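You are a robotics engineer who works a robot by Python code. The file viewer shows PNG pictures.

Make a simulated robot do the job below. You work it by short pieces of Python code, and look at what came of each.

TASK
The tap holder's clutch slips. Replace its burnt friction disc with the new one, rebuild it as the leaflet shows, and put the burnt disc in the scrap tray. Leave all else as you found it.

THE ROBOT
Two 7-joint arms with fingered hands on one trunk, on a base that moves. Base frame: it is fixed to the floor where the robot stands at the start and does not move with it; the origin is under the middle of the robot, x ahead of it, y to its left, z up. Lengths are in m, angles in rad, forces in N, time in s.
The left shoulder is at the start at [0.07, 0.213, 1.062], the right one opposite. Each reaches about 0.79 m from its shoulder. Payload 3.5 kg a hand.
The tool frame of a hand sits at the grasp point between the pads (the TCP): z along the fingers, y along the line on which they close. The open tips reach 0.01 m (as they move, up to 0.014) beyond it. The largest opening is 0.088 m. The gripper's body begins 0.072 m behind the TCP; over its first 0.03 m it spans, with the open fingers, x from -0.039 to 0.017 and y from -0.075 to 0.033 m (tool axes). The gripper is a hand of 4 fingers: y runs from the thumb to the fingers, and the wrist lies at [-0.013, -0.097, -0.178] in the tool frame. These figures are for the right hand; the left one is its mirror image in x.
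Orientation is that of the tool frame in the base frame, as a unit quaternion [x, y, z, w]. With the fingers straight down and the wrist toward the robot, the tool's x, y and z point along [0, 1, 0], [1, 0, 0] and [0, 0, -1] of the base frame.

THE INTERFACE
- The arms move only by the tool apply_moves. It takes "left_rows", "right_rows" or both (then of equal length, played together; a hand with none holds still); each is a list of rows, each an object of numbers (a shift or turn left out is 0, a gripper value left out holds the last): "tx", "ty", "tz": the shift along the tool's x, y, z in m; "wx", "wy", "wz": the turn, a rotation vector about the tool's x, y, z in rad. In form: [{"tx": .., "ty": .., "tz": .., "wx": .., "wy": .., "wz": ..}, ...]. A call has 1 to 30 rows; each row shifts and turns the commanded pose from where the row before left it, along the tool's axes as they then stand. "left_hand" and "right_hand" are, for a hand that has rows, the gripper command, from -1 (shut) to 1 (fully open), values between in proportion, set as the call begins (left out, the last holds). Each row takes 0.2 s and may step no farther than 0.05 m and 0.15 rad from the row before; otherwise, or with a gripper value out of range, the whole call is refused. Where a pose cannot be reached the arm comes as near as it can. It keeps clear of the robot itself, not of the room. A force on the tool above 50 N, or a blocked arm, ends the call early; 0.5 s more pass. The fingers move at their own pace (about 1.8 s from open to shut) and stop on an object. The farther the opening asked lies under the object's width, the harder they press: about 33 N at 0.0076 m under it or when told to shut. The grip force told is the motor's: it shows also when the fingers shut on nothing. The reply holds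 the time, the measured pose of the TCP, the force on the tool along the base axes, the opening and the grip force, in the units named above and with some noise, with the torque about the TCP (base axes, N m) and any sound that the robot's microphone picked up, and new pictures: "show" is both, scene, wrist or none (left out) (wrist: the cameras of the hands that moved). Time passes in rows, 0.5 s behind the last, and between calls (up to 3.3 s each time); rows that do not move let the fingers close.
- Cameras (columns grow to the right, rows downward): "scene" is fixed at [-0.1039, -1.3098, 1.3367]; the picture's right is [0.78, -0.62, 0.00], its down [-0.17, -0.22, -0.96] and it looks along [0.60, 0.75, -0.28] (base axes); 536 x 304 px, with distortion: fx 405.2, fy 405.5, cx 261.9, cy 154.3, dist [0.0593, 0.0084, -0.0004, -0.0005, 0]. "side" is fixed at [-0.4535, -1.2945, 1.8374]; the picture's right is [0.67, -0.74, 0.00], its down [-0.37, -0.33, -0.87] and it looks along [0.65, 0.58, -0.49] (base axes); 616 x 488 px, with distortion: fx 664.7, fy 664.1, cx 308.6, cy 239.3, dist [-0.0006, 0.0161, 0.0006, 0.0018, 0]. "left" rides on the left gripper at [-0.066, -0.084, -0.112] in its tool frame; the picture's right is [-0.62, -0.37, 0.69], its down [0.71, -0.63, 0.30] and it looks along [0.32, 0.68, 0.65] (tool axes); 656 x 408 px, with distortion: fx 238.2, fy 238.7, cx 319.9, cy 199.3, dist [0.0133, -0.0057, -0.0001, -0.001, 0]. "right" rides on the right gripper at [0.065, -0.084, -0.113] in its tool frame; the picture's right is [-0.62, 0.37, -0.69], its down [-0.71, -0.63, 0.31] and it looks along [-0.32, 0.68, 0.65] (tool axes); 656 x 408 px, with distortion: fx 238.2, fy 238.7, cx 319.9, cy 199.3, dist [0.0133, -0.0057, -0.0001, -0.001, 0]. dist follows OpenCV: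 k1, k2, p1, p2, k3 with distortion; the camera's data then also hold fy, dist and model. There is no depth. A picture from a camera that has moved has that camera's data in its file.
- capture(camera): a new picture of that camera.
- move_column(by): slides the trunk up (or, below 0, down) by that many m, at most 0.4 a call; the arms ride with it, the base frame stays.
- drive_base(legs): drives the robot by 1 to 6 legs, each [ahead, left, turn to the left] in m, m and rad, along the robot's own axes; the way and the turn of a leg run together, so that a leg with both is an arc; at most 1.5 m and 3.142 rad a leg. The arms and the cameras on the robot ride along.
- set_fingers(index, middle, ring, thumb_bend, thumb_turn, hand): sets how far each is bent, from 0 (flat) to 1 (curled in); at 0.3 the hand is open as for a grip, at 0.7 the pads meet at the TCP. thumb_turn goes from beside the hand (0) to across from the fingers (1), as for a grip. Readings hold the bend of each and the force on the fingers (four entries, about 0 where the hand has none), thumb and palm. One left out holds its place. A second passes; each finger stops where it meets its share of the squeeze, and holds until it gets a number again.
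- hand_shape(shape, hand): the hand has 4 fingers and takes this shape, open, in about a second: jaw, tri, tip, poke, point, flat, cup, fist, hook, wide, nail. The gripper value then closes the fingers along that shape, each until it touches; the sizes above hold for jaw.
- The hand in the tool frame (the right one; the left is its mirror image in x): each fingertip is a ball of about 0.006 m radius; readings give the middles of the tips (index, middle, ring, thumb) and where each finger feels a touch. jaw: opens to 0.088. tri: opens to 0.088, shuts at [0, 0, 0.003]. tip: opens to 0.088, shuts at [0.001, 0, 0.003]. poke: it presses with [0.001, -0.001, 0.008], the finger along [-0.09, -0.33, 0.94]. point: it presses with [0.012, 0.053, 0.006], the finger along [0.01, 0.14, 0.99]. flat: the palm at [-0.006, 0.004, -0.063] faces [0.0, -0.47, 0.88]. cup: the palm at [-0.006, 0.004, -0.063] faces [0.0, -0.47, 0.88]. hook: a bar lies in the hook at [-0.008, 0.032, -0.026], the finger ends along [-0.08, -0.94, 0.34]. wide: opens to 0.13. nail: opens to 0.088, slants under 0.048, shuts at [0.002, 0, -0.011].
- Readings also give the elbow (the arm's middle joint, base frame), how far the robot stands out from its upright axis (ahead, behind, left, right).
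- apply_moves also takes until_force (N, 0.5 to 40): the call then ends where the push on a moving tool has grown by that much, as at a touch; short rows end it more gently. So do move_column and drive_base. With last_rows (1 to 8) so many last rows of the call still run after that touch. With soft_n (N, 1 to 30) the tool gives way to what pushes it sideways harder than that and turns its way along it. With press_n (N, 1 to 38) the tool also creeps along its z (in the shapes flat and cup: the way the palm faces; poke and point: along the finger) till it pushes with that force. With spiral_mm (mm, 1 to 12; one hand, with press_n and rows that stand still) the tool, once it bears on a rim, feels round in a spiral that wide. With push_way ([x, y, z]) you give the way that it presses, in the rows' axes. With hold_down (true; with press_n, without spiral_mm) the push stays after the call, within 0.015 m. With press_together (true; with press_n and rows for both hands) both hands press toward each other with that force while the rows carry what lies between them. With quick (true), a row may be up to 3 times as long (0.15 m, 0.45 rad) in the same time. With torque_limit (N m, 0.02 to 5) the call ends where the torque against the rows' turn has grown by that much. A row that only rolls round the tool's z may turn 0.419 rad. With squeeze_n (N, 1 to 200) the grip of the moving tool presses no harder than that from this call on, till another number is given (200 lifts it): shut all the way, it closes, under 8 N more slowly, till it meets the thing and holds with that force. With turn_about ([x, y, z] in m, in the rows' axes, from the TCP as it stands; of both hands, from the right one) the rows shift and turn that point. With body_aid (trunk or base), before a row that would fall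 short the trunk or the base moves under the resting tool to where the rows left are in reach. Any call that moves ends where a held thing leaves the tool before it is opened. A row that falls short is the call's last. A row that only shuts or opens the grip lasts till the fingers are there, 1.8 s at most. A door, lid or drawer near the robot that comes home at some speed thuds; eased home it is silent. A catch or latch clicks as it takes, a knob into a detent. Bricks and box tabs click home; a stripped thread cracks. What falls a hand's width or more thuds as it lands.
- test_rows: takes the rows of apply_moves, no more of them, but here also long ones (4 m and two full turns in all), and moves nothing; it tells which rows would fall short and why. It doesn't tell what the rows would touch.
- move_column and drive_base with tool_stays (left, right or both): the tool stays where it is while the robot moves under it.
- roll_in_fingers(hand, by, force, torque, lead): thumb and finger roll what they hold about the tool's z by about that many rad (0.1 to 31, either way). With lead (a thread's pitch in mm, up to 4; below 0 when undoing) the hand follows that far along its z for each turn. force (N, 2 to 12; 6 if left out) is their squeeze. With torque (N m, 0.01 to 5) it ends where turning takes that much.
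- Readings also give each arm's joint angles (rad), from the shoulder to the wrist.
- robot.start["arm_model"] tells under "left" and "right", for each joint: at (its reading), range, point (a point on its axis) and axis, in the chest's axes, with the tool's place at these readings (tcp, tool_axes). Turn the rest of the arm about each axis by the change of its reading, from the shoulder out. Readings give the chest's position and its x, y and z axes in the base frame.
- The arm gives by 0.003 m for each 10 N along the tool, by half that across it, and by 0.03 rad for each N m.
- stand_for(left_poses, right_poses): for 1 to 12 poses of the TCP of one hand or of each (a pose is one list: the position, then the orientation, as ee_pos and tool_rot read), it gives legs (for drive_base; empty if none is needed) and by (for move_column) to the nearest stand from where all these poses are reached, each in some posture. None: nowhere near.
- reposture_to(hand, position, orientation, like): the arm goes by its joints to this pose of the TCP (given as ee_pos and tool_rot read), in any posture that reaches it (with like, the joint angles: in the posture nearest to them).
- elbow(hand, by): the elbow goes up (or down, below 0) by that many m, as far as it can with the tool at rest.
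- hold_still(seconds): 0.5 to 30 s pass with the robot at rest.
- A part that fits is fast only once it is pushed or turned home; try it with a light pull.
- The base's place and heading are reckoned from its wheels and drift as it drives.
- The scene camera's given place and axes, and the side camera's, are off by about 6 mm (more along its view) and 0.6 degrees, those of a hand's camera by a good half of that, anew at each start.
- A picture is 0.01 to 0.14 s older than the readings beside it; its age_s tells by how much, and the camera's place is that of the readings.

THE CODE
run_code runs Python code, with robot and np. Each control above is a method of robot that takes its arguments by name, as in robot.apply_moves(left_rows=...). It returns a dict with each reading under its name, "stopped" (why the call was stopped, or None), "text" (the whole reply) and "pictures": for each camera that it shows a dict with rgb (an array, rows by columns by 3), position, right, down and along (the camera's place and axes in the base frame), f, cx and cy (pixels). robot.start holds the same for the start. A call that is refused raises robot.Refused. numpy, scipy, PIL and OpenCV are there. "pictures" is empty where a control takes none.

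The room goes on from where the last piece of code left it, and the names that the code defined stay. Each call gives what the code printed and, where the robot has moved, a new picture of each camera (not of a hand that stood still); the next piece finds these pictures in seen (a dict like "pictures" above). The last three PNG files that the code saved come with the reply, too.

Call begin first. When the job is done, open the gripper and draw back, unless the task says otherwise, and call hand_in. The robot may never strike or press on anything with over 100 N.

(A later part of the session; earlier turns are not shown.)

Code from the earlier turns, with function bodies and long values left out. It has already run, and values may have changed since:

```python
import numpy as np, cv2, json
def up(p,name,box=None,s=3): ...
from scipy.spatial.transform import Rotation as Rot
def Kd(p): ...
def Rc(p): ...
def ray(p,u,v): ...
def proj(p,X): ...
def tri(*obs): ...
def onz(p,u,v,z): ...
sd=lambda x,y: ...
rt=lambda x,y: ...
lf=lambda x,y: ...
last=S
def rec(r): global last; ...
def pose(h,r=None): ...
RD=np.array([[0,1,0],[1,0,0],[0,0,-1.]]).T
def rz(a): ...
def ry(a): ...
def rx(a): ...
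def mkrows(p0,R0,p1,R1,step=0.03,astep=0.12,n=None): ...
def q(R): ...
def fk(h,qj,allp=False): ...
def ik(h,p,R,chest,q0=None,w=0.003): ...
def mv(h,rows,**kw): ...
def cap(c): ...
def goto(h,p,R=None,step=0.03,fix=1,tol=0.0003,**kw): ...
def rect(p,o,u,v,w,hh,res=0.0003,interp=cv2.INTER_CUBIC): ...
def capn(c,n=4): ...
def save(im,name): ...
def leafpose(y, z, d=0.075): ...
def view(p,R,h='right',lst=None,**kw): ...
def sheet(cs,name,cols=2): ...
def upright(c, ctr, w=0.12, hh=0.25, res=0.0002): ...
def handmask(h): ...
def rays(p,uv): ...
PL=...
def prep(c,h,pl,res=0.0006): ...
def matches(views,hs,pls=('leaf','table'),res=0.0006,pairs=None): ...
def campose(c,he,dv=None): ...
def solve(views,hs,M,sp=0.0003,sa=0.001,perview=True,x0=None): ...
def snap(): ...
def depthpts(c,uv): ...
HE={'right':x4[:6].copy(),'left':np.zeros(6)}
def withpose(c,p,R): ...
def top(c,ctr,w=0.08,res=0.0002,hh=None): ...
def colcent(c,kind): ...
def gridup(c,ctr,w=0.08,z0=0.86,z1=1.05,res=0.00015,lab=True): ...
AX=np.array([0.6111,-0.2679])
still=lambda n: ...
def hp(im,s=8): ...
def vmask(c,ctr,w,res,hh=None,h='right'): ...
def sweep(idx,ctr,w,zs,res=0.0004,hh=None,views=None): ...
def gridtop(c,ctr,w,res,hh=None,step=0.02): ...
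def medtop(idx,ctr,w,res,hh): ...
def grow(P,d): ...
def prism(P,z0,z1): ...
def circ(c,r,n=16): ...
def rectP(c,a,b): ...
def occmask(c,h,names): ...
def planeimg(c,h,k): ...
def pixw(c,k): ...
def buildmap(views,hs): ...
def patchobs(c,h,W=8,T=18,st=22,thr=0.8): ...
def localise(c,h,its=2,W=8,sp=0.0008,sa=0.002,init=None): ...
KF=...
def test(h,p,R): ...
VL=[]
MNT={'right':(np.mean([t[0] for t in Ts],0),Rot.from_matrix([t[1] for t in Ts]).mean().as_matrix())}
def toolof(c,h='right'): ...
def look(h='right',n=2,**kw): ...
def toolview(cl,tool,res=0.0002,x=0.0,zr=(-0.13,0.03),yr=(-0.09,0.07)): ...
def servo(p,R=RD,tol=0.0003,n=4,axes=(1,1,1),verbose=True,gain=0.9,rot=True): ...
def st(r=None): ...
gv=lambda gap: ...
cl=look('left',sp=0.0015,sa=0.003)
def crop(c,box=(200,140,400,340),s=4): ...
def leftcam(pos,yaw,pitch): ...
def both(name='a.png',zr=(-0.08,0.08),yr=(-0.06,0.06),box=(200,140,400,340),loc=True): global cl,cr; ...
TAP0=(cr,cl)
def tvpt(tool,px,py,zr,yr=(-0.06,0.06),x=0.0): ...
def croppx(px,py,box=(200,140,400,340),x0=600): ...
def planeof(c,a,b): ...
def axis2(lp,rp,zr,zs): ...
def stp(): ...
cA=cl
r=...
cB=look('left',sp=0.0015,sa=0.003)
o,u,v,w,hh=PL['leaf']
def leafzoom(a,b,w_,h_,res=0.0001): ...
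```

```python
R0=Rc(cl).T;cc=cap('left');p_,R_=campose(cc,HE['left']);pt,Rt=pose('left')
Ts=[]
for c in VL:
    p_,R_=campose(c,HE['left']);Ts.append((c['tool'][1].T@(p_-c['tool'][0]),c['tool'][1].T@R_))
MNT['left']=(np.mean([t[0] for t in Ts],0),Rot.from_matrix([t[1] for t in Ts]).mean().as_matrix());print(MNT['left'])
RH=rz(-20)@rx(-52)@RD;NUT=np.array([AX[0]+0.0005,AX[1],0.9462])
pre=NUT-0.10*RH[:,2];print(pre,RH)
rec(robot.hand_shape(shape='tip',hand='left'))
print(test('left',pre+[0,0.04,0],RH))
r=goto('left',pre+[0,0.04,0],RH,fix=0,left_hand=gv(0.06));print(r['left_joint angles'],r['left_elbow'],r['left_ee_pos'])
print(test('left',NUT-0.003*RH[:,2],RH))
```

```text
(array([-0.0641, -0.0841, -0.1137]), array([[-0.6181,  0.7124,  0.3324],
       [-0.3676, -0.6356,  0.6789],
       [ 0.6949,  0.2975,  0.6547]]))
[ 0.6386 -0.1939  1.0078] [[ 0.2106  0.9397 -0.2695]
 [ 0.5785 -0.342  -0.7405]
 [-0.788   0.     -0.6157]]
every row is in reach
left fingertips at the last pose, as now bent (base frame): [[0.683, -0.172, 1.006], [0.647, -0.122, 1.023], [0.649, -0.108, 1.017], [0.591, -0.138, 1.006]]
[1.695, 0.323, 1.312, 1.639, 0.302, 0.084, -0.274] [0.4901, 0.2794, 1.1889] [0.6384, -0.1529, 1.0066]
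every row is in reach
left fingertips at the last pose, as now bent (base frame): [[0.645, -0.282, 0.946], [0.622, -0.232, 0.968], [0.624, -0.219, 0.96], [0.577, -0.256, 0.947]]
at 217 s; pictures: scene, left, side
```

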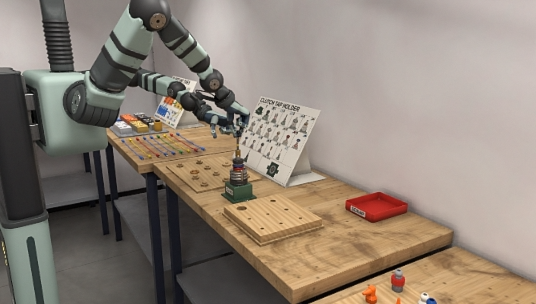

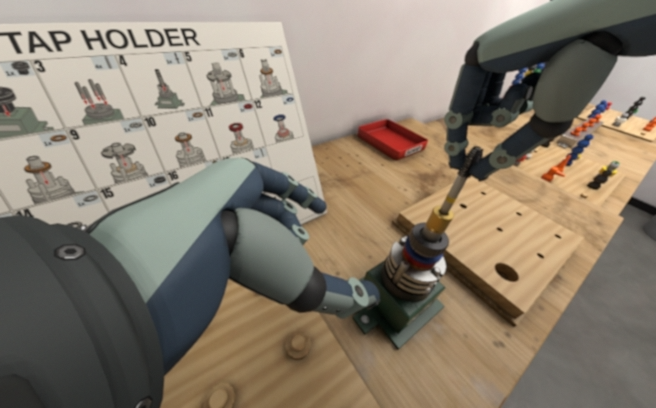

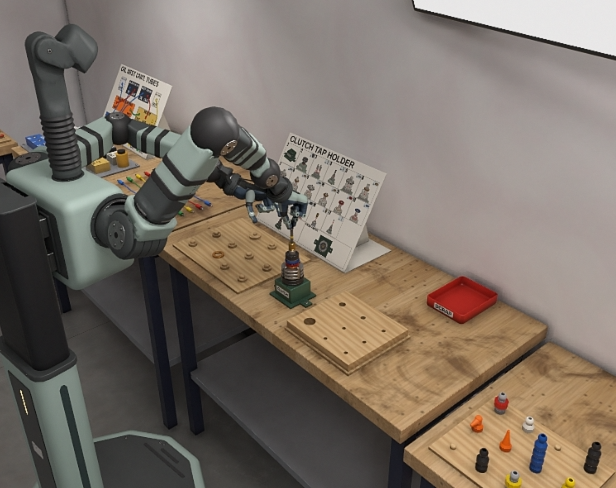

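```python
def stl(r=None):
    r=r or last
    print('L pos',r['left_ee_pos'],'F',r.get('left_mean force',r['left_ft_force']),'gap',r['left_finger_gap'],'ff',r['left_finger forces'],'tips',(np.array(r['left_fingertips'])[[0,3]]*1e3).round(1).tolist(),'stop',r['stopped'],r.get('left_touch'))
G=NUT-0.004*RH[:,2]
r=goto('left',G-0.05*RH[:,2]+[0,0,-0.01],RH,fix=0,until_force=3);stl();stp()
c=look('left',sp=0.0015,sa=0.003);print(c['inf'],c['tool'][0])
if not r['stopped']:
    r=goto('left',G,RH,fix=1,until_force=3);stl();stp()
    cl=look('left',sp=0.0015,sa=0.003);print(cl['inf'],cl['tool'][0],G)
cr=look()
save(np.hstack([crop(cl,(250,130,450,330)),crop(cr,(130,150,330,350))]),'a.png')
```

```text
L pos [0.6252, -0.2278, 0.9691] F [-0.02, -0.23, -0.51] gap 0.0604 ff [0.0, 0.1, 0.0, 0.0, 0.0, 0.1] tips [[0.8, 34.9, 3.7], [-1.0, -37.1, 2.2]] stop None None
[0.613, -0.2682, 1.0352] [-0.2, 0.0, 3.03] 0.0043 [13.6, 0.0, 0.0, 0.1, 13.6, 0.0] None []
{'n': 772, 'sd': 0.22, 'rms': 0.093, 'd': array([0.1, 0.4, 0.6, 1. , 1.3, 2.4])} [ 0.6257 -0.2276  0.9694]
L pos [0.6138, -0.2643, 0.9481] F [0.3, -0.1, 0.7] gap 0.0604 ff [0.1, 0.1, 0.1, 0.0, 0.1, 0.0] tips [[0.8, 34.9, 3.7], [-1.0, -37.1, 2.2]] stop None None
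[0.6129, -0.2683, 1.0353] [0.5, -0.9, 2.6] 0.0043 [13.6, 0.0, 0.0, 0.1, 13.6, 0.0] None []
{'n': 660, 'sd': 0.25, 'rms': 0.096, 'd': array([-0.8, -0.5, -0.1,  0.3, -1.3,  1.4])} [ 0.6131 -0.2648  0.949 ] [ 0.6127 -0.2649  0.9487]
at 224 s; pictures: scene, left, side, a.png
```

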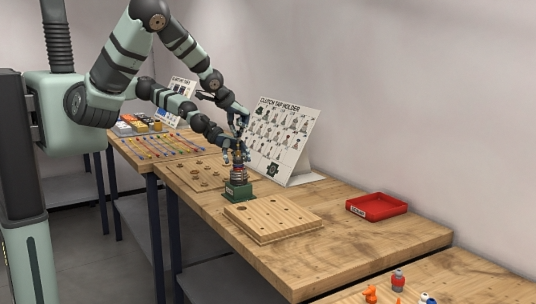

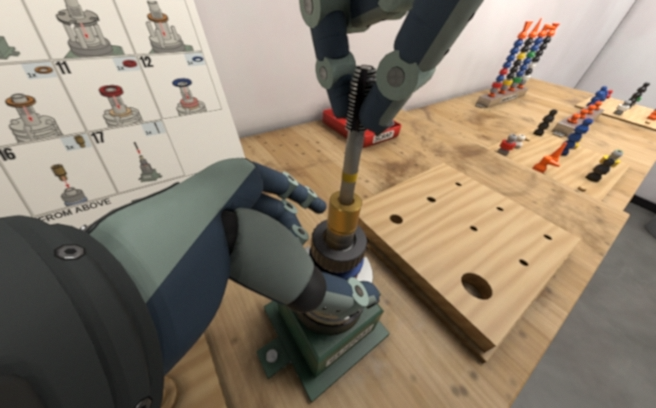

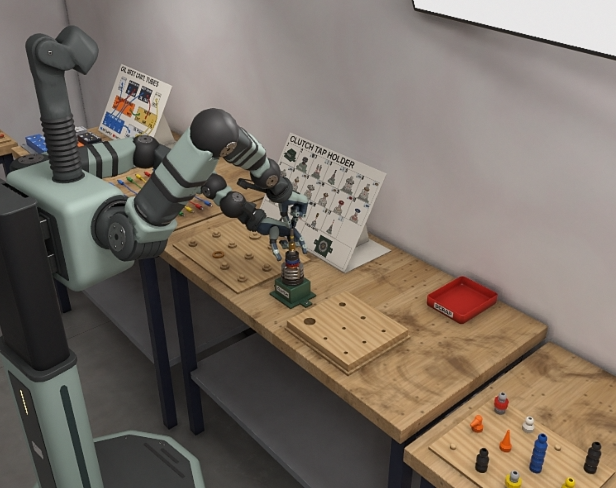

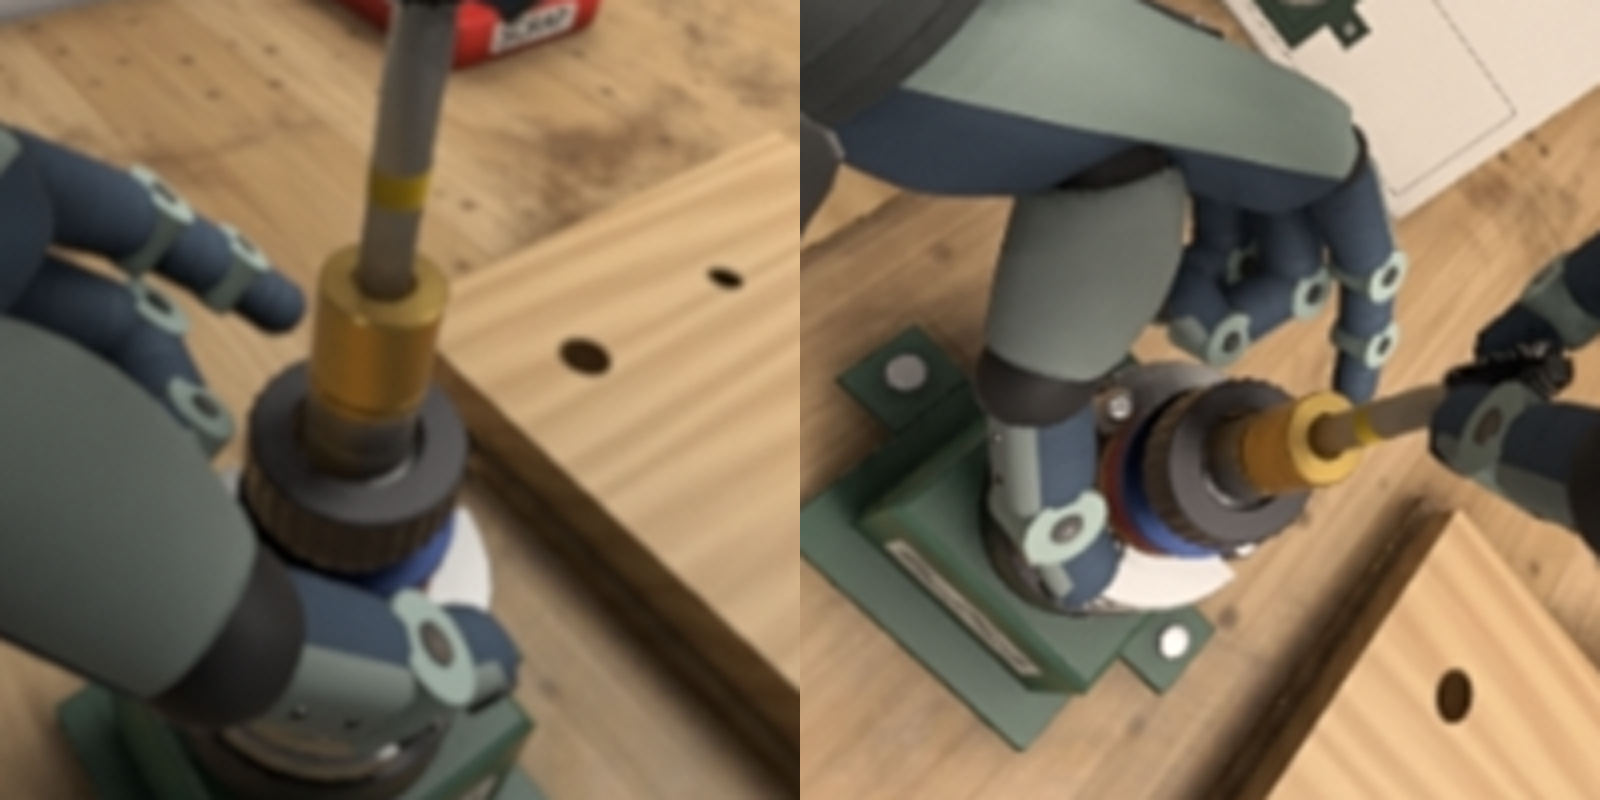

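```python
r=mv('left',still(3),left_hand=gv(0.042),squeeze_n=22)
r=mv('left',still(9),left_hand=-1,squeeze_n=22);stl();stp()
r=mv('right',still(4),right_hand=-1,squeeze_n=22);st()
Fz=lambda h='right':last.get(h+'_mean force',last[h+'_ft_force'])[2]
prev=0
for k in range(14):
    r=mv('right',[dict(tz=-0.001)]+still(3),until_force=12);stp();print('    left',r.get('left_mean force'),r['left_finger_gap'])
    if r['stopped'] or Fz()<-20 or (Fz()>prev+3): break
    prev=Fz()
cl=look('left',sp=0.0015,sa=0.003);cr=look()
save(np.hstack([crop(cl,(250,50,450,330),3),crop(cr,(130,100,380,380),3)]),'a.png');print(r['text'][-200:])
```

```text
L pos [0.6137, -0.2645, 0.948] F [-0.23, 0.76, 0.0] gap 0.0248 ff [18.9, 0.1, 0.1, 0.0, 19.9, 0.0] tips [[-1.0, 18.6, 3.5], [-0.7, -20.9, 2.8]] stop None [[-0.0012, 0.0163, 0.0041], None, None, [-0.0005, -0.019, 0.0024]]
[0.6129, -0.2683, 1.0353] [-0.07, -0.3, 2.29] 0.0043 [13.5, 0.0, 0.1, 0.0, 13.3, 0.0] None []
pos [0.6128, -0.2682, 1.0351] F [0.32, 0.26, 1.46] T [0.02, -0.04, -0.03] gap 0.0039 grip 21.7 ff [22.0, 0.1, 0.0, 0.1, 21.7, 0.1] tips [[0.9, 6.8, 3.4], [-6.4, -1.9, -49.3], [0.9, -8.0, 1.5]] stop None [('left_touch', [[0.0001, 0.0162, 0.0041], None, None, [0.001, -0.0182, 0.0025]]), ('right_touch', [[0.0015, 0.0049, 0.0029], None, None, [0.0015, -0.0053, 0.0024]])]
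[0.6124, -0.2681, 1.0353] [0.42, -0.27, 0.41] 0.0038 [21.9, 0.1, 0.1, 0.1, 21.2, 0.0] None []
    left [-0.95, -0.04, 0.59] 0.0248
[0.6108, -0.2685, 1.0367] [0.28, -0.43, -1.96] 0.0036 [20.8, 0.1, 0.0, 0.0, 20.0, 0.0] None []
    left [-2.26, 0.44, 0.38] 0.0247
[0.6126, -0.2679, 1.038] [0.22, -0.49, -4.54] 0.0035 [19.6, 0.0, 0.1, 0.1, 19.4, 0.1] None []
    left [-1.69, 0.39, 0.93] 0.0247
[0.6123, -0.2679, 1.0382] [0.33, -0.06, -5.58] 0.0035 [19.7, 0.0, 0.1, 0.1, 19.2, 0.0] None []
    left [-1.56, -0.29, 1.32] 0.0247
[0.612, -0.268, 1.0382] [0.73, -0.48, -8.14] 0.0034 [19.5, 0.0, 0.0, 0.0, 18.8, 0.0] None []
    left [-1.08, 0.31, 1.02] 0.0247
[0.6127, -0.2681, 1.0394] [0.78, 0.02, -8.27] 0.0034 [19.5, 0.0, 0.0, 0.1, 18.9, 0.1] None []
    left [-1.2, 0.15, 1.18] 0.0247
[0.6129, -0.2684, 1.0409] [0.55, -0.34, -3.87] 0.0034 [20.0, 0.1, 0.0, 0.0, 19.6, 0.0] None []
    left [-0.71, 0.32, 0.95] 0.0247
heading: [0.1298, 0.0018, -0.001]
stands out: [0.54, 0.265, 0.268, 0.439]
chest position: [0.1344, -0.0018, 1.1558]
chest axes: [[1.0, -0.0001, -0.0033], [0.0001, 1.0, 0.0015], [0.0033, -0.0015, 1.0]]
at 236 s; pictures: scene, right, left, side, a.png
```

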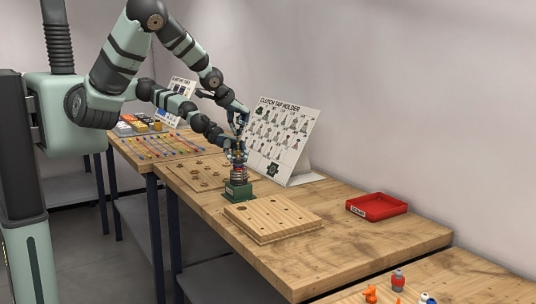

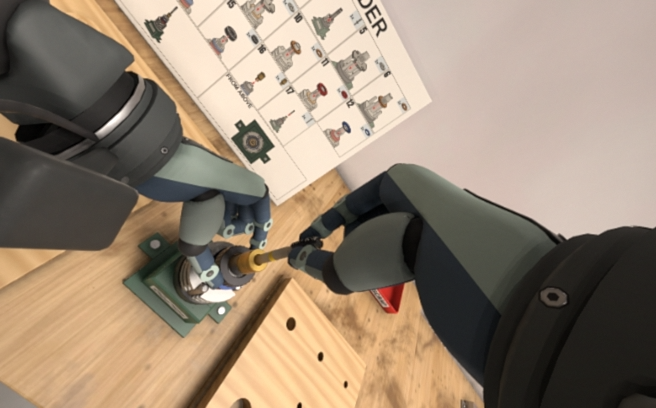

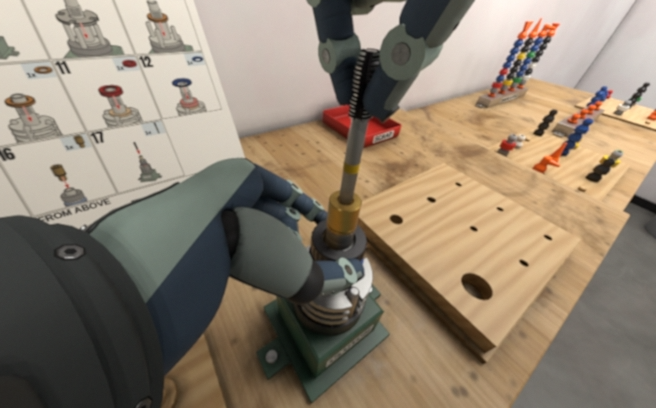

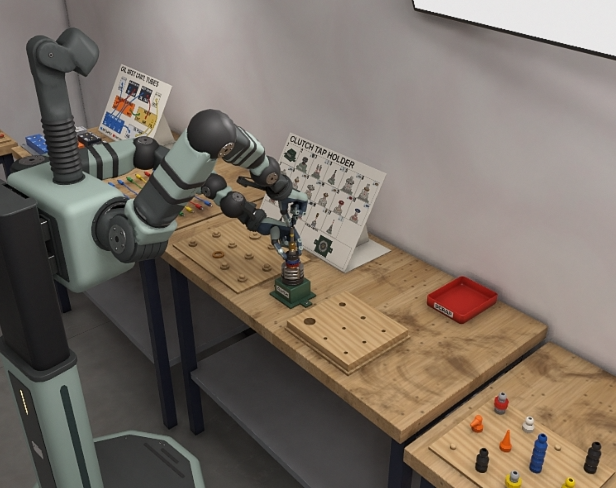

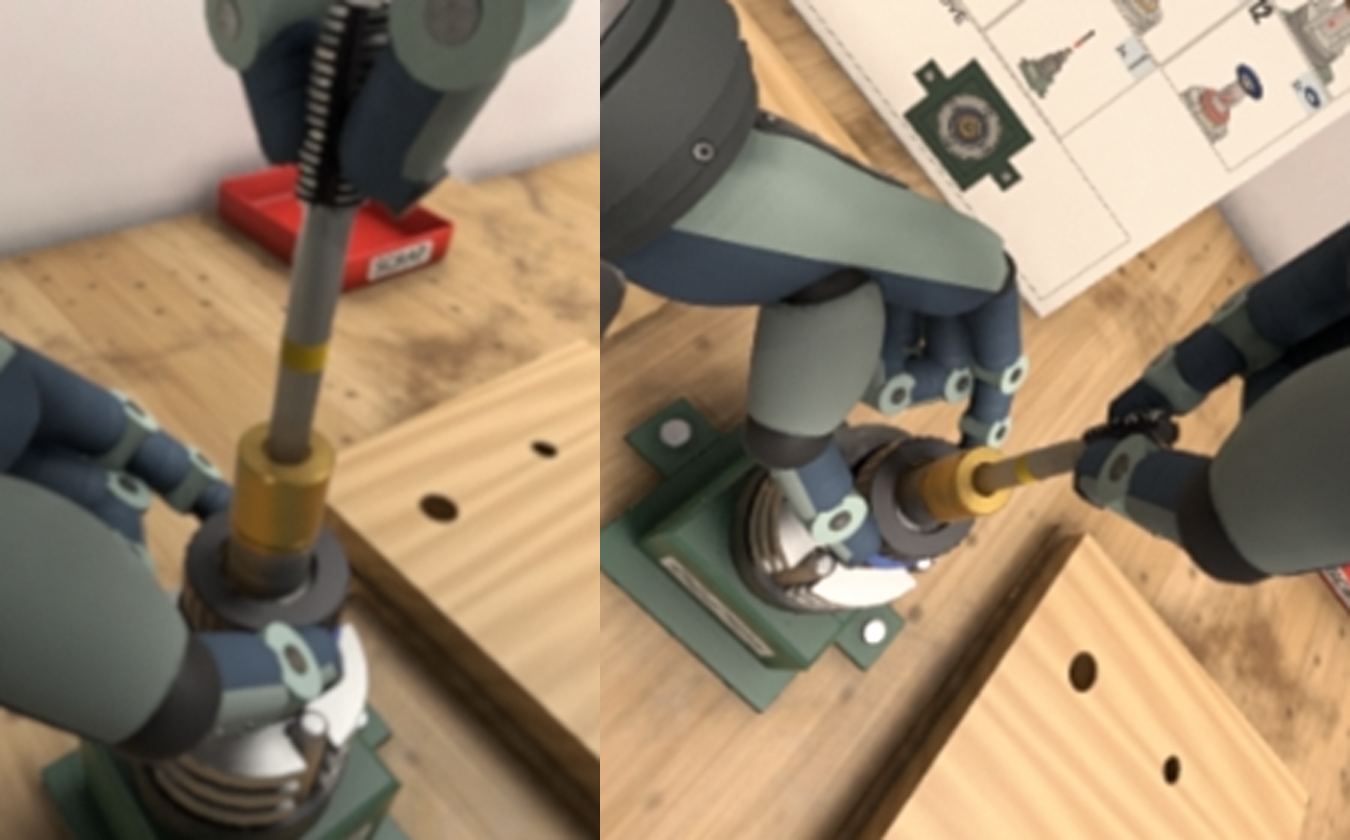

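```python
for k in range(3):
    r=mv('right',[dict(tz=-0.002)]+still(3),until_force=10);stp()
    if r['stopped']: break
r=mv('right',still(3),right_hand=-1,squeeze_n=12)
for k in range(5):
    r=mv('right',[dict(tz=-0.002)]*2+still(3),until_force=8);stp()
    if r['stopped']: break
cl=look('left',sp=0.0015,sa=0.003);cr=look();print(cr['tool'][0],cr['inf'])
save(np.hstack([crop(cl,(270,30,450,250),4),crop(cr,(170,130,370,350),4)]),'a.png')
```

```text
[0.6126, -0.2689, 1.0446] [0.45, 0.18, -3.07] 0.0034 [19.9, 0.0, 0.1, 0.0, 19.6, 0.0] None []
[0.6114, -0.2677, 1.0449] [0.13, -0.65, -2.79] 0.0034 [19.9, 0.0, 0.1, 0.1, 19.7, 0.0] None []
[0.6131, -0.2688, 1.0478] [0.37, -0.05, -0.79] 0.0035 [20.3, 0.0, 0.0, 0.0, 20.2, 0.0] None ['heard: pop']
[0.612, -0.2685, 1.0521] [-0.14, 0.07, -0.19] 0.0051 [6.6, 0.1, 0.1, 0.0, 6.6, 0.0] None []
[0.6135, -0.2683, 1.0568] [-0.3, -0.2, -0.44] 0.0045 [9.0, 0.0, 0.1, 0.1, 8.9, 0.0] None []
[0.6133, -0.2671, 1.0605] [0.31, -0.14, -0.32] 0.0034 [6.8, 0.0, 0.0, 0.0, 6.7, 0.0] None []
[0.6126, -0.2682, 1.0653] [-0.13, -0.16, 0.02] 0.0035 [9.5, 0.0, 0.0, 0.1, 9.6, 0.0] None []
[0.6109, -0.2681, 1.0687] [-0.36, 0.11, 0.01] 0.0023 [4.9, 0.0, 0.0, 0.0, 5.0, 0.1] None []
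[ 0.6107 -0.2688  1.0684] {'n': 934, 'sd': 0.3, 'rms': 0.067, 'd': array([-0.5,  0.3, -0. , -1.1,  2.8, -0.6])}
at 247 s; pictures: scene, right, side, a.png
```

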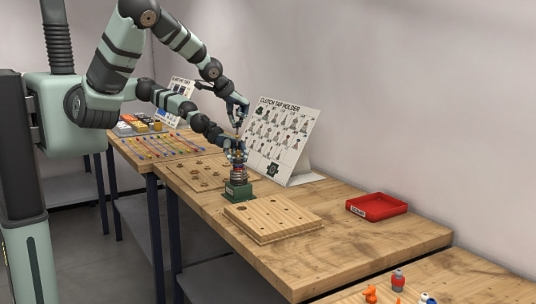

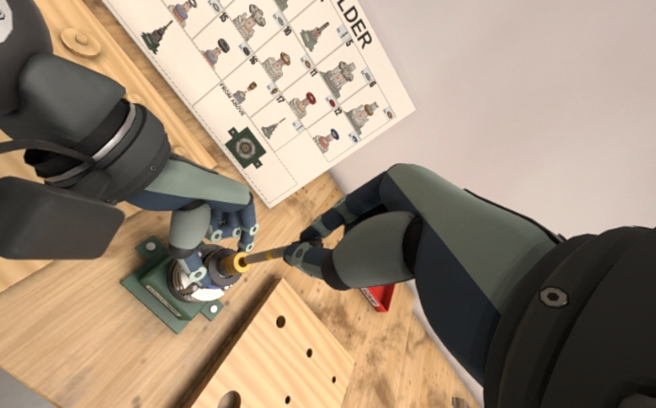

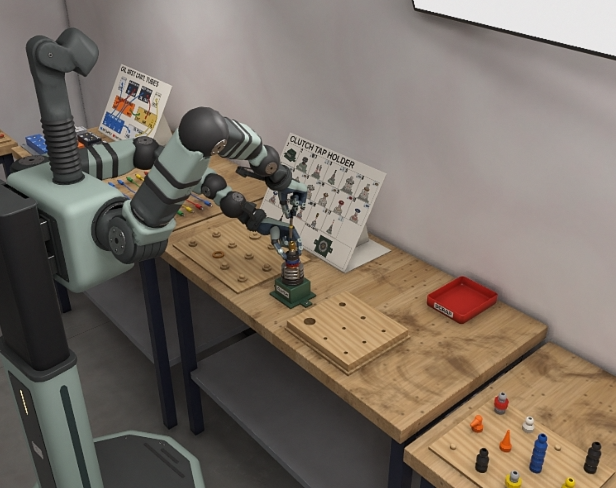

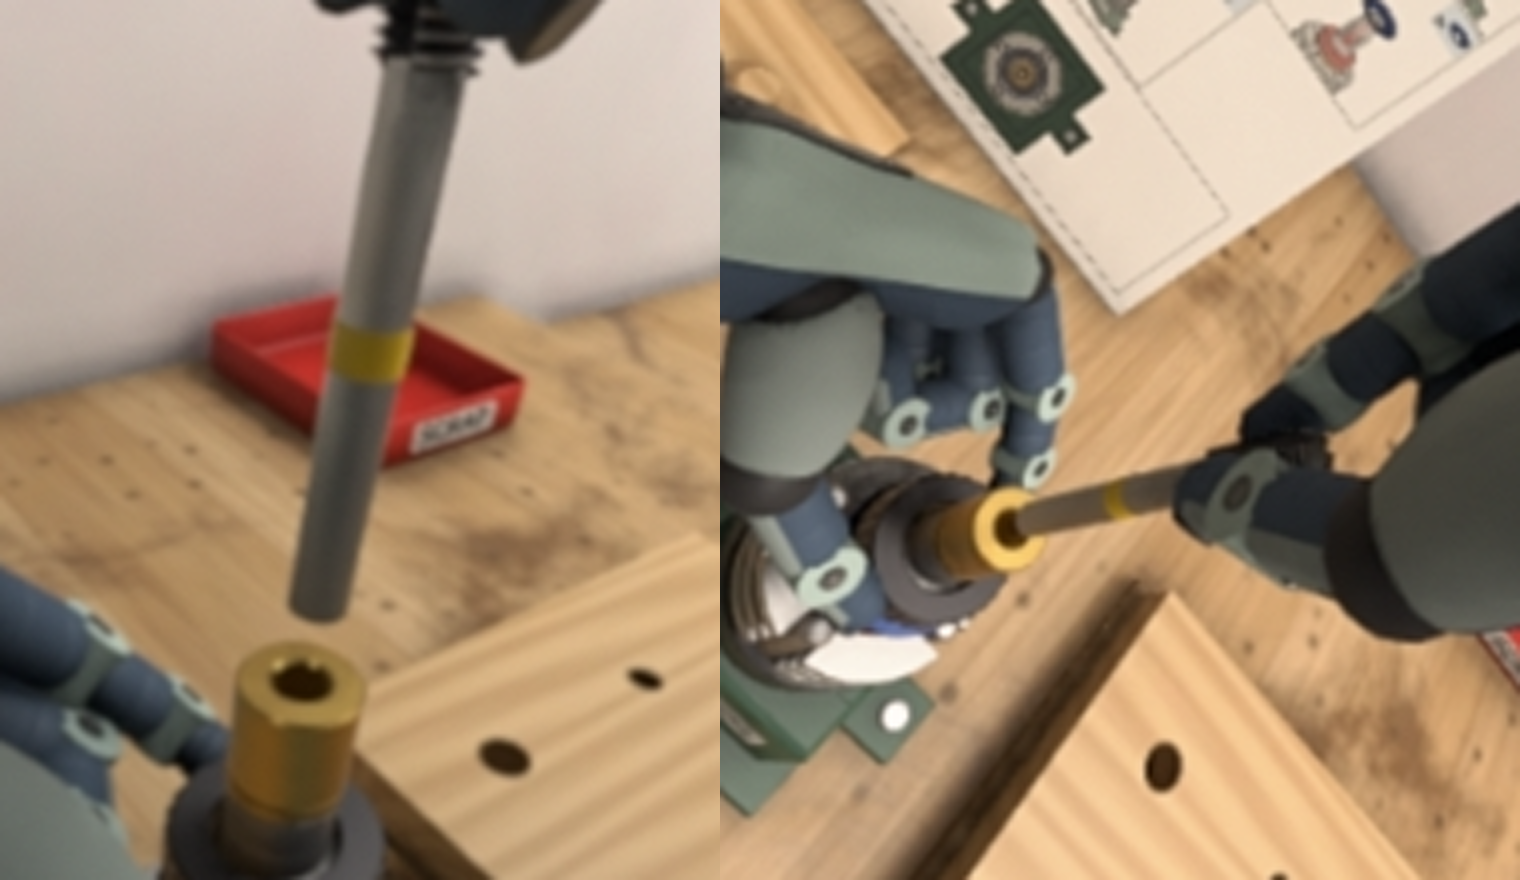

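```python
st()
for k in range(3):
    r=rec(robot.hold_still(seconds=0.5));st()
cl=look('left',sp=0.0015,sa=0.003);cr=look()
save(np.hstack([crop(cl,(300,0,460,200),4),crop(cr,(230,190,350,290),8)]),'a.png')
```

```text
pos [0.6109, -0.2681, 1.0687] F [-0.36, 0.11, 0.01] T [0.02, -0.01, 0.01] gap 0.0023 grip 5.3 ff [4.9, 0.0, 0.0, 0.0, 5.0, 0.1] tips [[0.7, 7.8, 3.8], [-7.2, -1.9, -47.7], [3.5, -7.9, 3.3]] stop None [('left_touch', [[-0.0005, 0.0164, 0.0049], None, None, [0.0017, -0.0184, 0.0022]]), ('right_touch', [[-0.0004, 0.0044, 0.0043], None, None, [0.0018, -0.0035, 0.0036]])]
pos [0.6109, -0.2681, 1.0687] F [0.7, -0.4, -0.3] T [0.01, 0.02, 0.03] gap 0.0028 grip 5.5 ff [4.8, 0.1, 0.0, 0.0, 5.0, 0.1] tips [[0.7, 7.8, 3.8], [-7.2, -1.9, -47.7], [3.0, -9.9, 3.3]] stop None [('left_touch', [[-0.0001, 0.0168, 0.0045], None, None, [0.0019, -0.0181, 0.0026]]), ('right_touch', [[-0.0003, 0.0035, 0.0041], None, None, [0.001, -0.0051, 0.0029]])]
pos [0.6109, -0.2681, 1.0687] F [-0.2, -0.11, -0.23] T [0.01, 0.0, 0.02] gap 0.0042 grip 5.1 ff [4.4, 0.1, 0.0, 0.0, 4.9, 0.1] tips [[0.7, 7.8, 3.8], [-7.2, -1.9, -47.7], [0.9, -10.0, 2.1]] stop None [('left_touch', [[0.0002, 0.0157, 0.0036], None, None, [0.0011, -0.0177, 0.0019]]), ('right_touch', [[-0.0011, 0.0052, 0.0047], None, None, [-0.0005, -0.005, 0.0027]])]
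pos [0.6109, -0.2681, 1.0687] F [-0.1, 0.06, -0.75] T [-0.02, -0.03, 0.04] gap 0.0042 grip 5.2 ff [4.4, 0.0, 0.0, 0.1, 4.9, 0.0] tips [[0.7, 7.8, 3.8], [-7.2, -1.9, -47.7], [0.9, -10.0, 2.1]] stop None [('left_touch', [[0.0, 0.0164, 0.0035], None, None, [0.0009, -0.018, 0.0024]]), ('right_touch', [[-0.001, 0.0042, 0.0035], None, None, [-0.0002, -0.005, 0.0025]])]
at 249 s; pictures: scene, side, a.png
```

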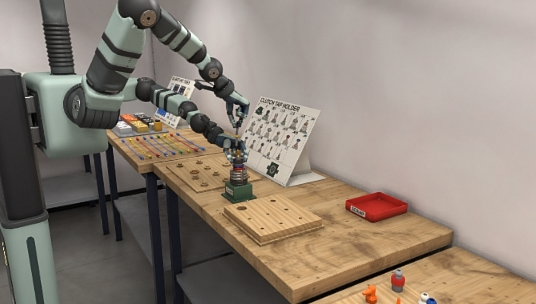

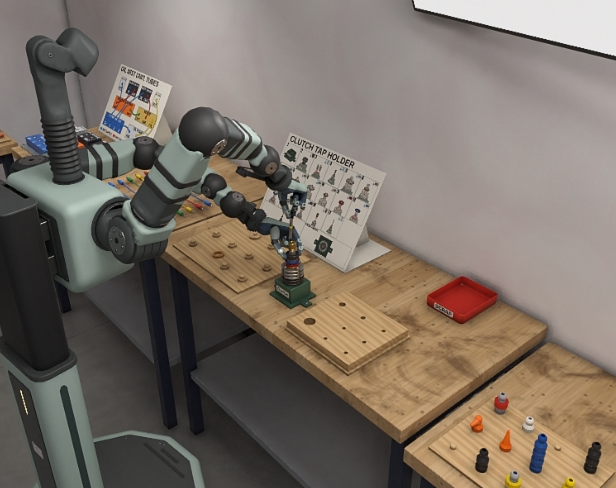

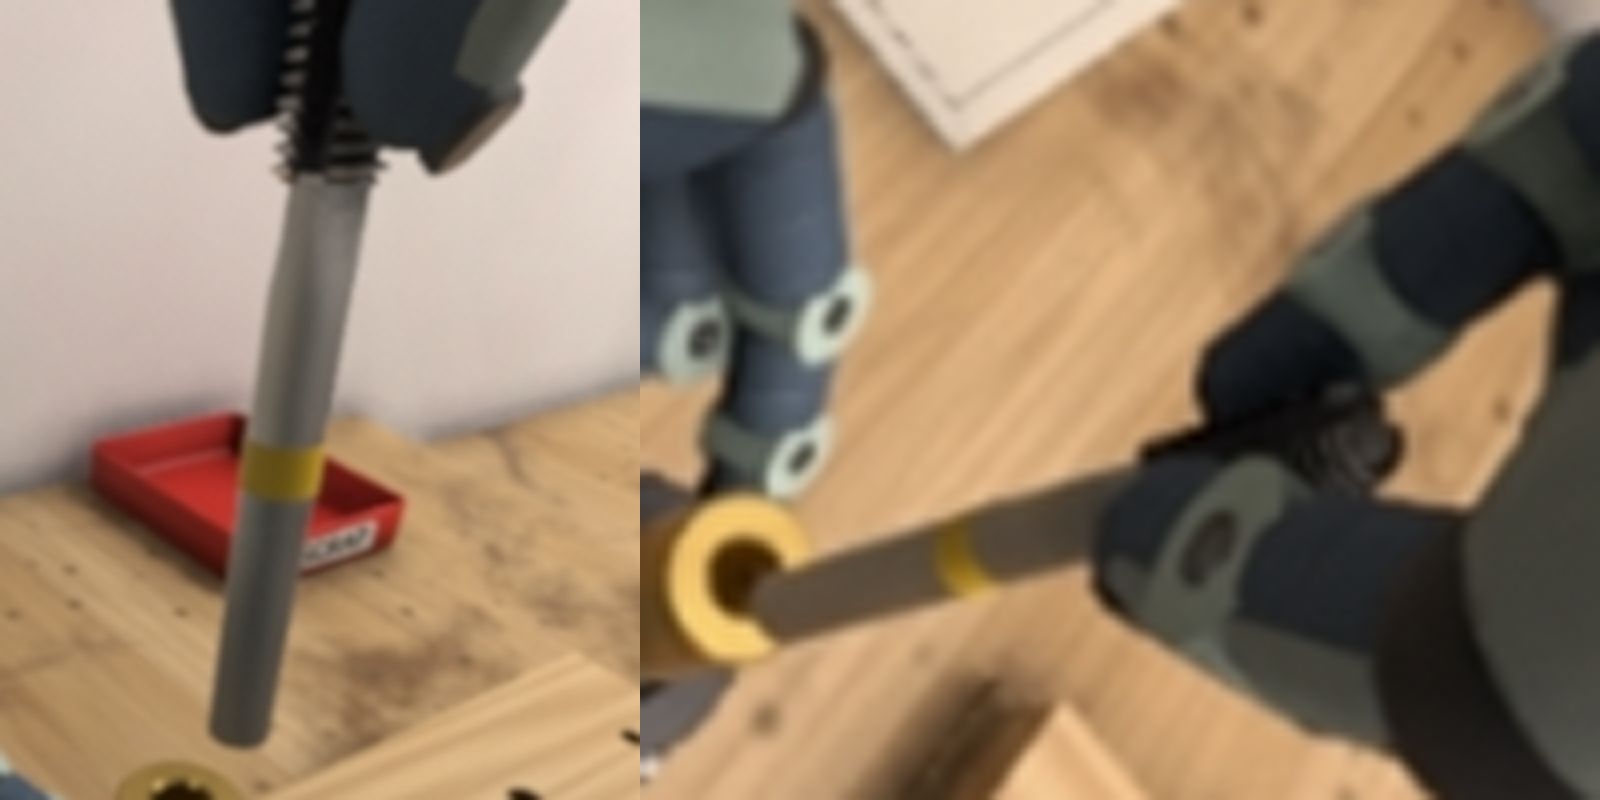

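```python
def intool(X,c=None):
    p,R=(c or cr)['tool'];return R.T@(X-p)
b,e=tri((cl,359.6,182.9),(cr,246.4,265.4));y_,e2=tri((cl,370.6,117.1),(cr,270.2,259.6));print(b,e,y_,e2,intool(b)*1e3,intool(y_)*1e3)
TAPB=intool(b)
HT=np.array([0.6192,-0.5608])
r=goto('right',[0.612,-0.36,1.07],RD,fix=0,step=0.015)
r=goto('right',[HT[0],HT[1],0.945],RD,fix=0,step=0.015);st();stl()
cr=look();cl=look('left',sp=0.0015,sa=0.003);print(cr['inf'],cr['tool'][0])
def mark(im,c,X,box,s,col=(0,255,0),x0=0):
    for u_,v_ in proj(c,X): cv2.circle(im,(int(round((u_-box[0]+.5)*s-.5+x0)),int(round((v_-box[1]+.5)*s-.5))),1,col,-1)
    return im
def ring(ctr,r,R=np.eye(3),n=36): a=np.arange(n)*2*np.pi/n;return np.array(ctr)+r*(np.cos(a)[:,None]*R[:,0]+np.sin(a)[:,None]*R[:,1])
def around(c,X,w=100,hh=None,s=8,marks=()):
    hh=hh or w;u_,v_=proj(c,X)[0];x0=int(np.clip(u_-w/2,0,656-w));y0=int(np.clip(v_-hh/2,0,408-hh));box=(x0,y0,x0+w,y0+hh);im=crop(c,box,s).copy()
    for k,X_ in enumerate(marks): mark(im,c,X_,box,s,[(0,255,0),(255,0,255),(0,255,255),(255,255,0)][k%4])
    c['box']=(box,s);return im
def unbox(c,px,py):
    box,s=c['box'];return box[0]+(px+.5)/s-.5,box[1]+(py+.5)/s-.5
p,R=cr['tool'];mk=[ring([*HT,0.8475],0.0048),ring(p+R@TAPB,0.0035)]
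save(np.hstack([around(cr,p+R@TAPB,marks=mk),around(cl,p+R@TAPB,marks=mk)]),'a.png')
```

```text
[ 0.6039 -0.2667  1.0007] [array([-0.4, -0.2]), array([-0.1,  0.3])] [ 0.6056 -0.2678  1.0319] [array([0.6, 0.3]), array([ 0.1, -0.4])] [ 2.0306 -6.9637 67.645 ] [ 0.9079 -5.171  36.4007]
pos [0.6186, -0.5601, 0.9444] F [0.33, -0.44, -0.49] T [0.02, -0.01, 0.01] gap 0.0048 grip 5.4 ff [5.1, 0.1, 0.0, 0.0, 5.3, 0.0] tips [[1.2, 7.2, 3.6], [-7.2, -1.9, -47.7], [0.2, -8.7, 2.0]] stop None [('left_touch', [[0.0001, 0.0158, 0.0036], None, None, [-0.0001, -0.018, 0.0023]]), ('right_touch', [[-0.0002, 0.004, 0.0029], None, None, [0.0002, -0.0043, 0.003]])]
L pos [0.613, -0.2656, 0.9475] F [-1.95, 0.16, 0.58] gap 0.0238 ff [20.2, 0.0, 0.0, 0.1, 21.7, 0.0] tips [[0.1, 18.9, 2.5], [-0.7, -20.9, 2.8]] stop None [[0.0001, 0.0158, 0.0036], None, None, [-0.0001, -0.018, 0.0023]]
{'n': 581, 'sd': 0.22, 'rms': 0.064, 'd': array([-0.6, -0.1, -0.2,  0.2, -2.1, -0.1])} [ 0.6189 -0.5607  0.9439]
at 255 s; pictures: scene, right, side, a.png
```

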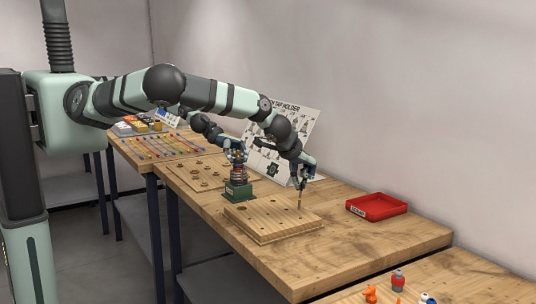

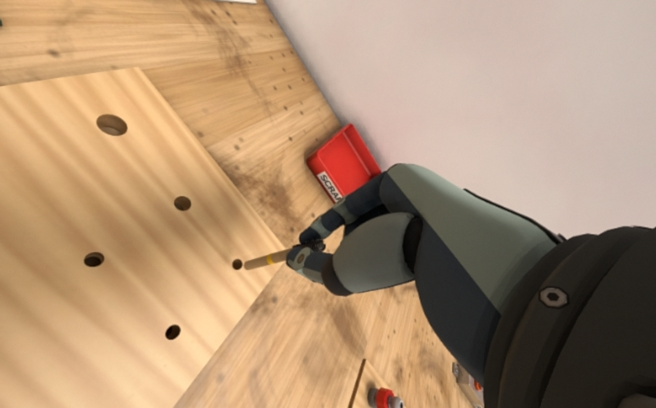

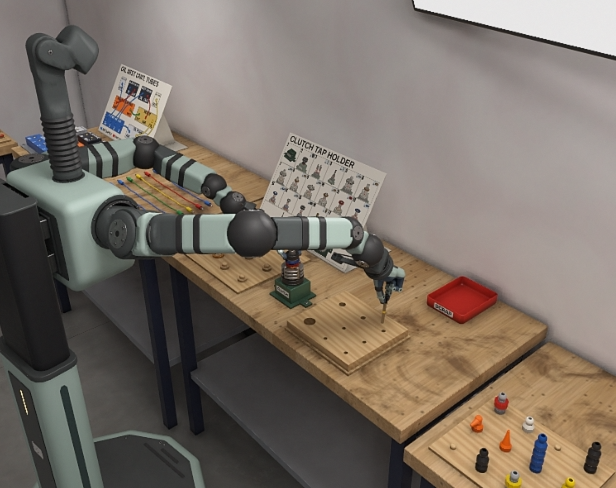

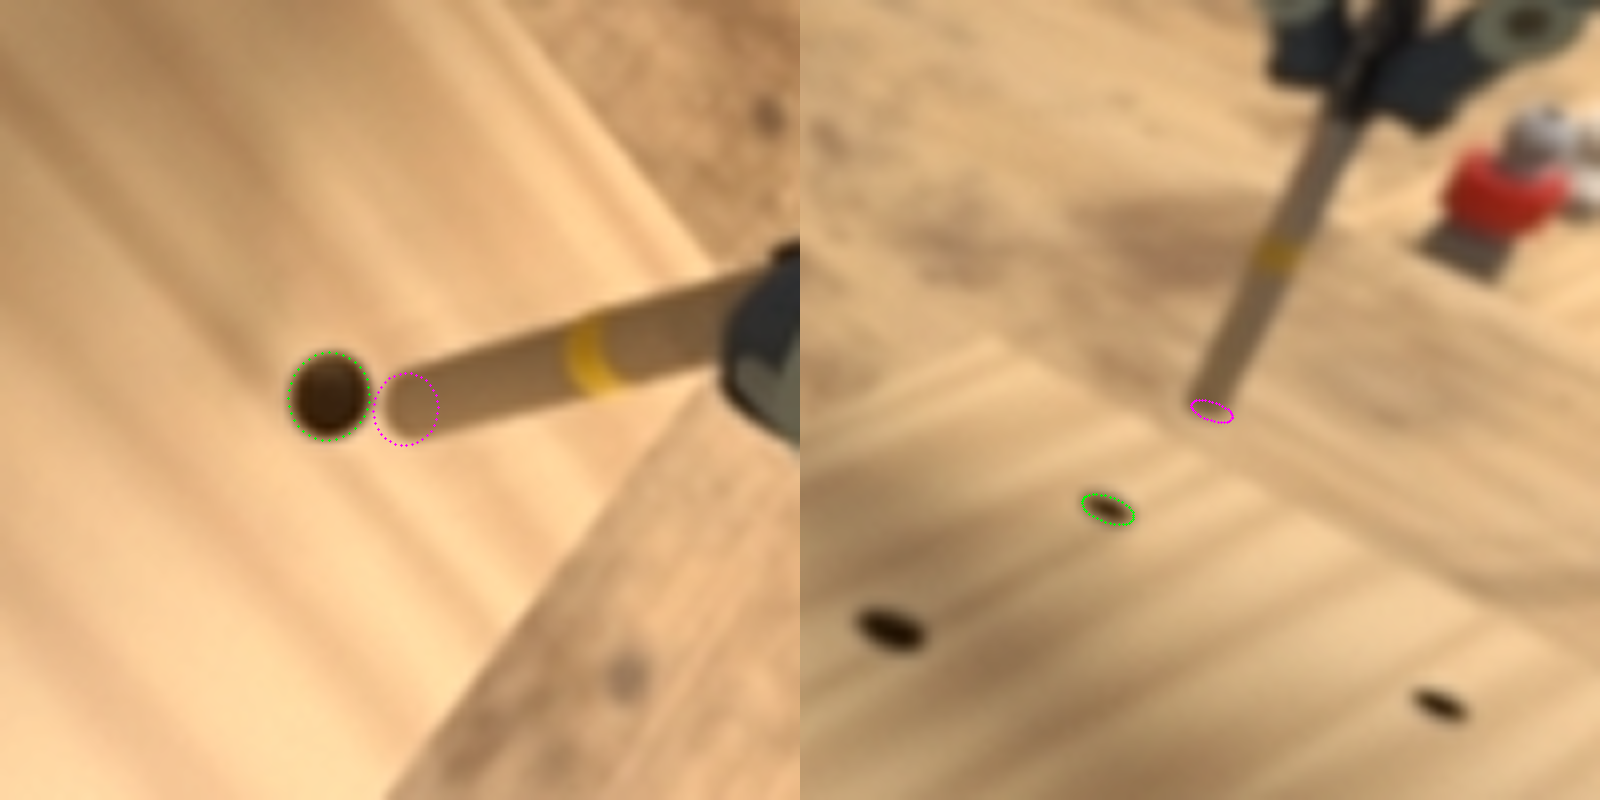

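```python
b,e=tri((cr,*unbox(cr,417,404)),(cl,*unbox(cl,411,409)));y_,e2=tri((cr,*unbox(cr,603,353)),(cl,*unbox(cl,477,252)));print(e,e2,intool(b)*1e3,intool(y_)*1e3)
TAPB=(TAPB+intool(b))/2
def upR(d,R=RD):
    d=np.array(d)/np.linalg.norm(d);ax=np.cross(d,[0,0,1.]);s=np.linalg.norm(ax)
    return R@Rot.from_rotvec(ax/s*np.arcsin(s)).as_matrix() if s>1e-9 else R
Rt=upR(TAPB-np.array([0.0003,-0.001,0.003]));print(Rt@TAPB)
tgt=np.array([*HT,0.8475+0.004])-Rt@TAPB
goto('right',tgt,Rt,fix=0,step=0.008,until_force=2);cr=servo(tgt,Rt);cl=look('left',sp=0.0015,sa=0.003);st()
p,R=cr['tool'];mk=[ring([*HT,0.8475],0.0048),ring(p+R@TAPB,0.0035)]
save(np.hstack([around(cr,p+R@TAPB,marks=mk),around(cl,p+R@TAPB,marks=mk)]),'a.png')
```

```text
[array([-0.3,  0.3]), array([-0.2, -0.2])] [array([ 0.7, -0.7]), array([0.3, 0.4])] [ 1.505  -6.3314 67.471 ] [ 0.258  -3.4743 36.976 ]
[-0.0007  0.0002 -0.0679]
servo 4 err mm [0.15 0.22 0.91] mrad [-0.8  1.4 -2.5] sd 0.2
pos [0.6191, -0.5608, 0.9185] F [-0.03, -0.08, -0.44] T [-0.05, 0.01, 0.01] gap 0.0024 grip 5.5 ff [4.5, 0.1, 0.0, 0.0, 5.2, 0.0] tips [[1.2, 7.2, 3.6], [-7.2, -1.9, -47.7], [-1.3, -10.9, 3.6]] stop None [('left_touch', [[-0.0004, 0.0159, 0.0046], None, None, [0.0013, -0.0176, 0.0019]]), ('right_touch', [[-0.0015, 0.0037, 0.0033], None, None, [-0.0011, -0.0055, 0.0033]])]
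at 260 s; pictures: scene, right, side, a.png
```

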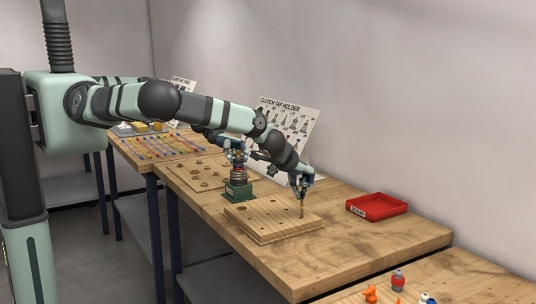

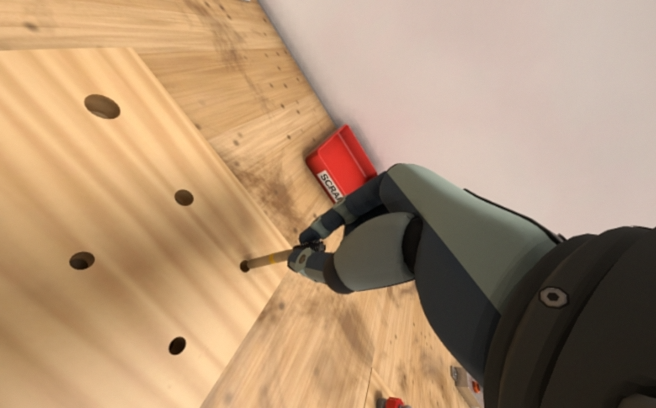

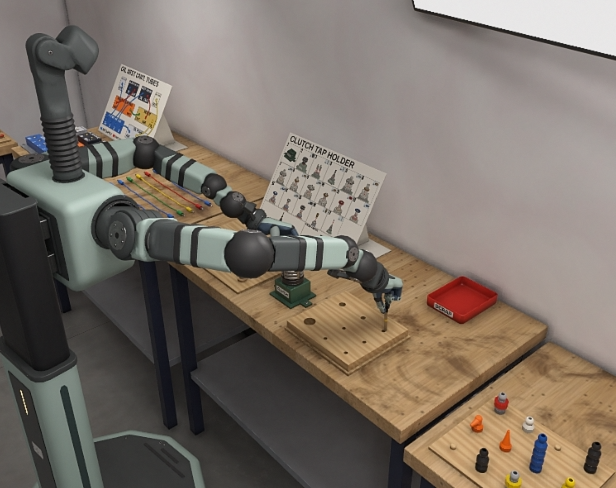

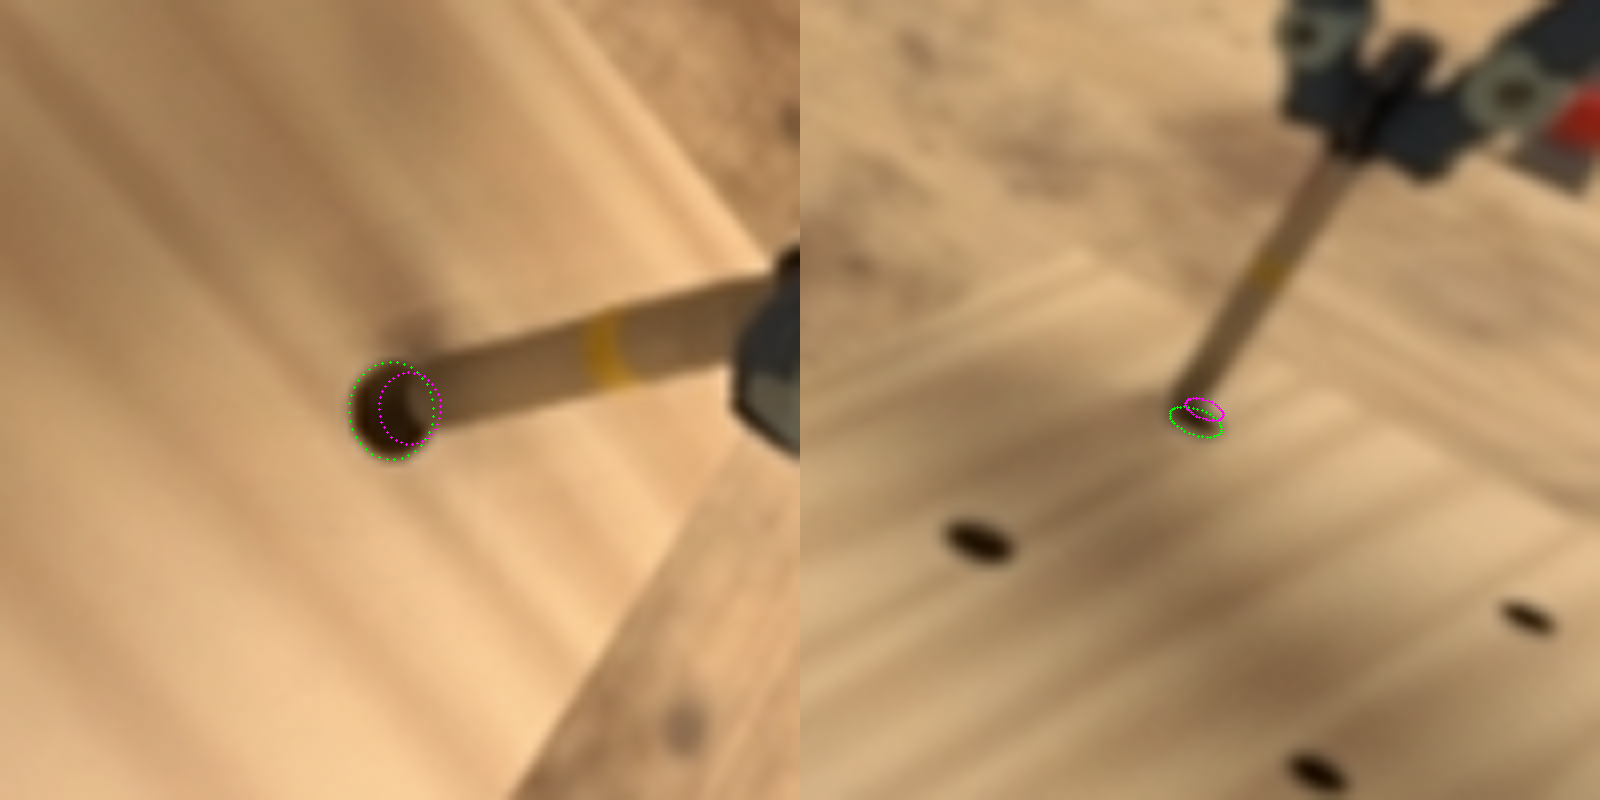

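```python
b,e=tri((cr,*unbox(cr,437,395)),(cl,*unbox(cl,392,403)));print(b,e,intool(b)*1e3)
p,R=cr['tool'];d=np.r_[HT-b[:2],0];print(d)
def wmove(d,h='right',n=1,st_=2,**kw):
    t=pose(h)[1].T@np.array(d,float)/n
    return mv(h,[dict(tx=t[0],ty=t[1],tz=t[2])]*n+still(st_),**kw)
wmove(d)
cr=look();cl=look('left',sp=0.0015,sa=0.003);print(cr['tool'][0]-p)
Bt=R.T@(b-p);p,R=cr['tool'];mk=[ring([*HT,0.8475],0.0048),ring(p+R@Bt,0.0035)]
save(np.hstack([around(cr,p+R@Bt,70,s=8,marks=mk),around(cl,p+R@Bt,70,s=8,marks=mk)]),'a.png')
```

```text
[ 0.6221 -0.5631  0.8496] [array([-0.3,  0.3]), array([-0.1, -0.2])] [-0.177  -3.6729 68.8381]
[-0.0029  0.0023  0.    ]
[-0.0029  0.0023  0.0001]
at 260 s; pictures: scene, side, a.png
```

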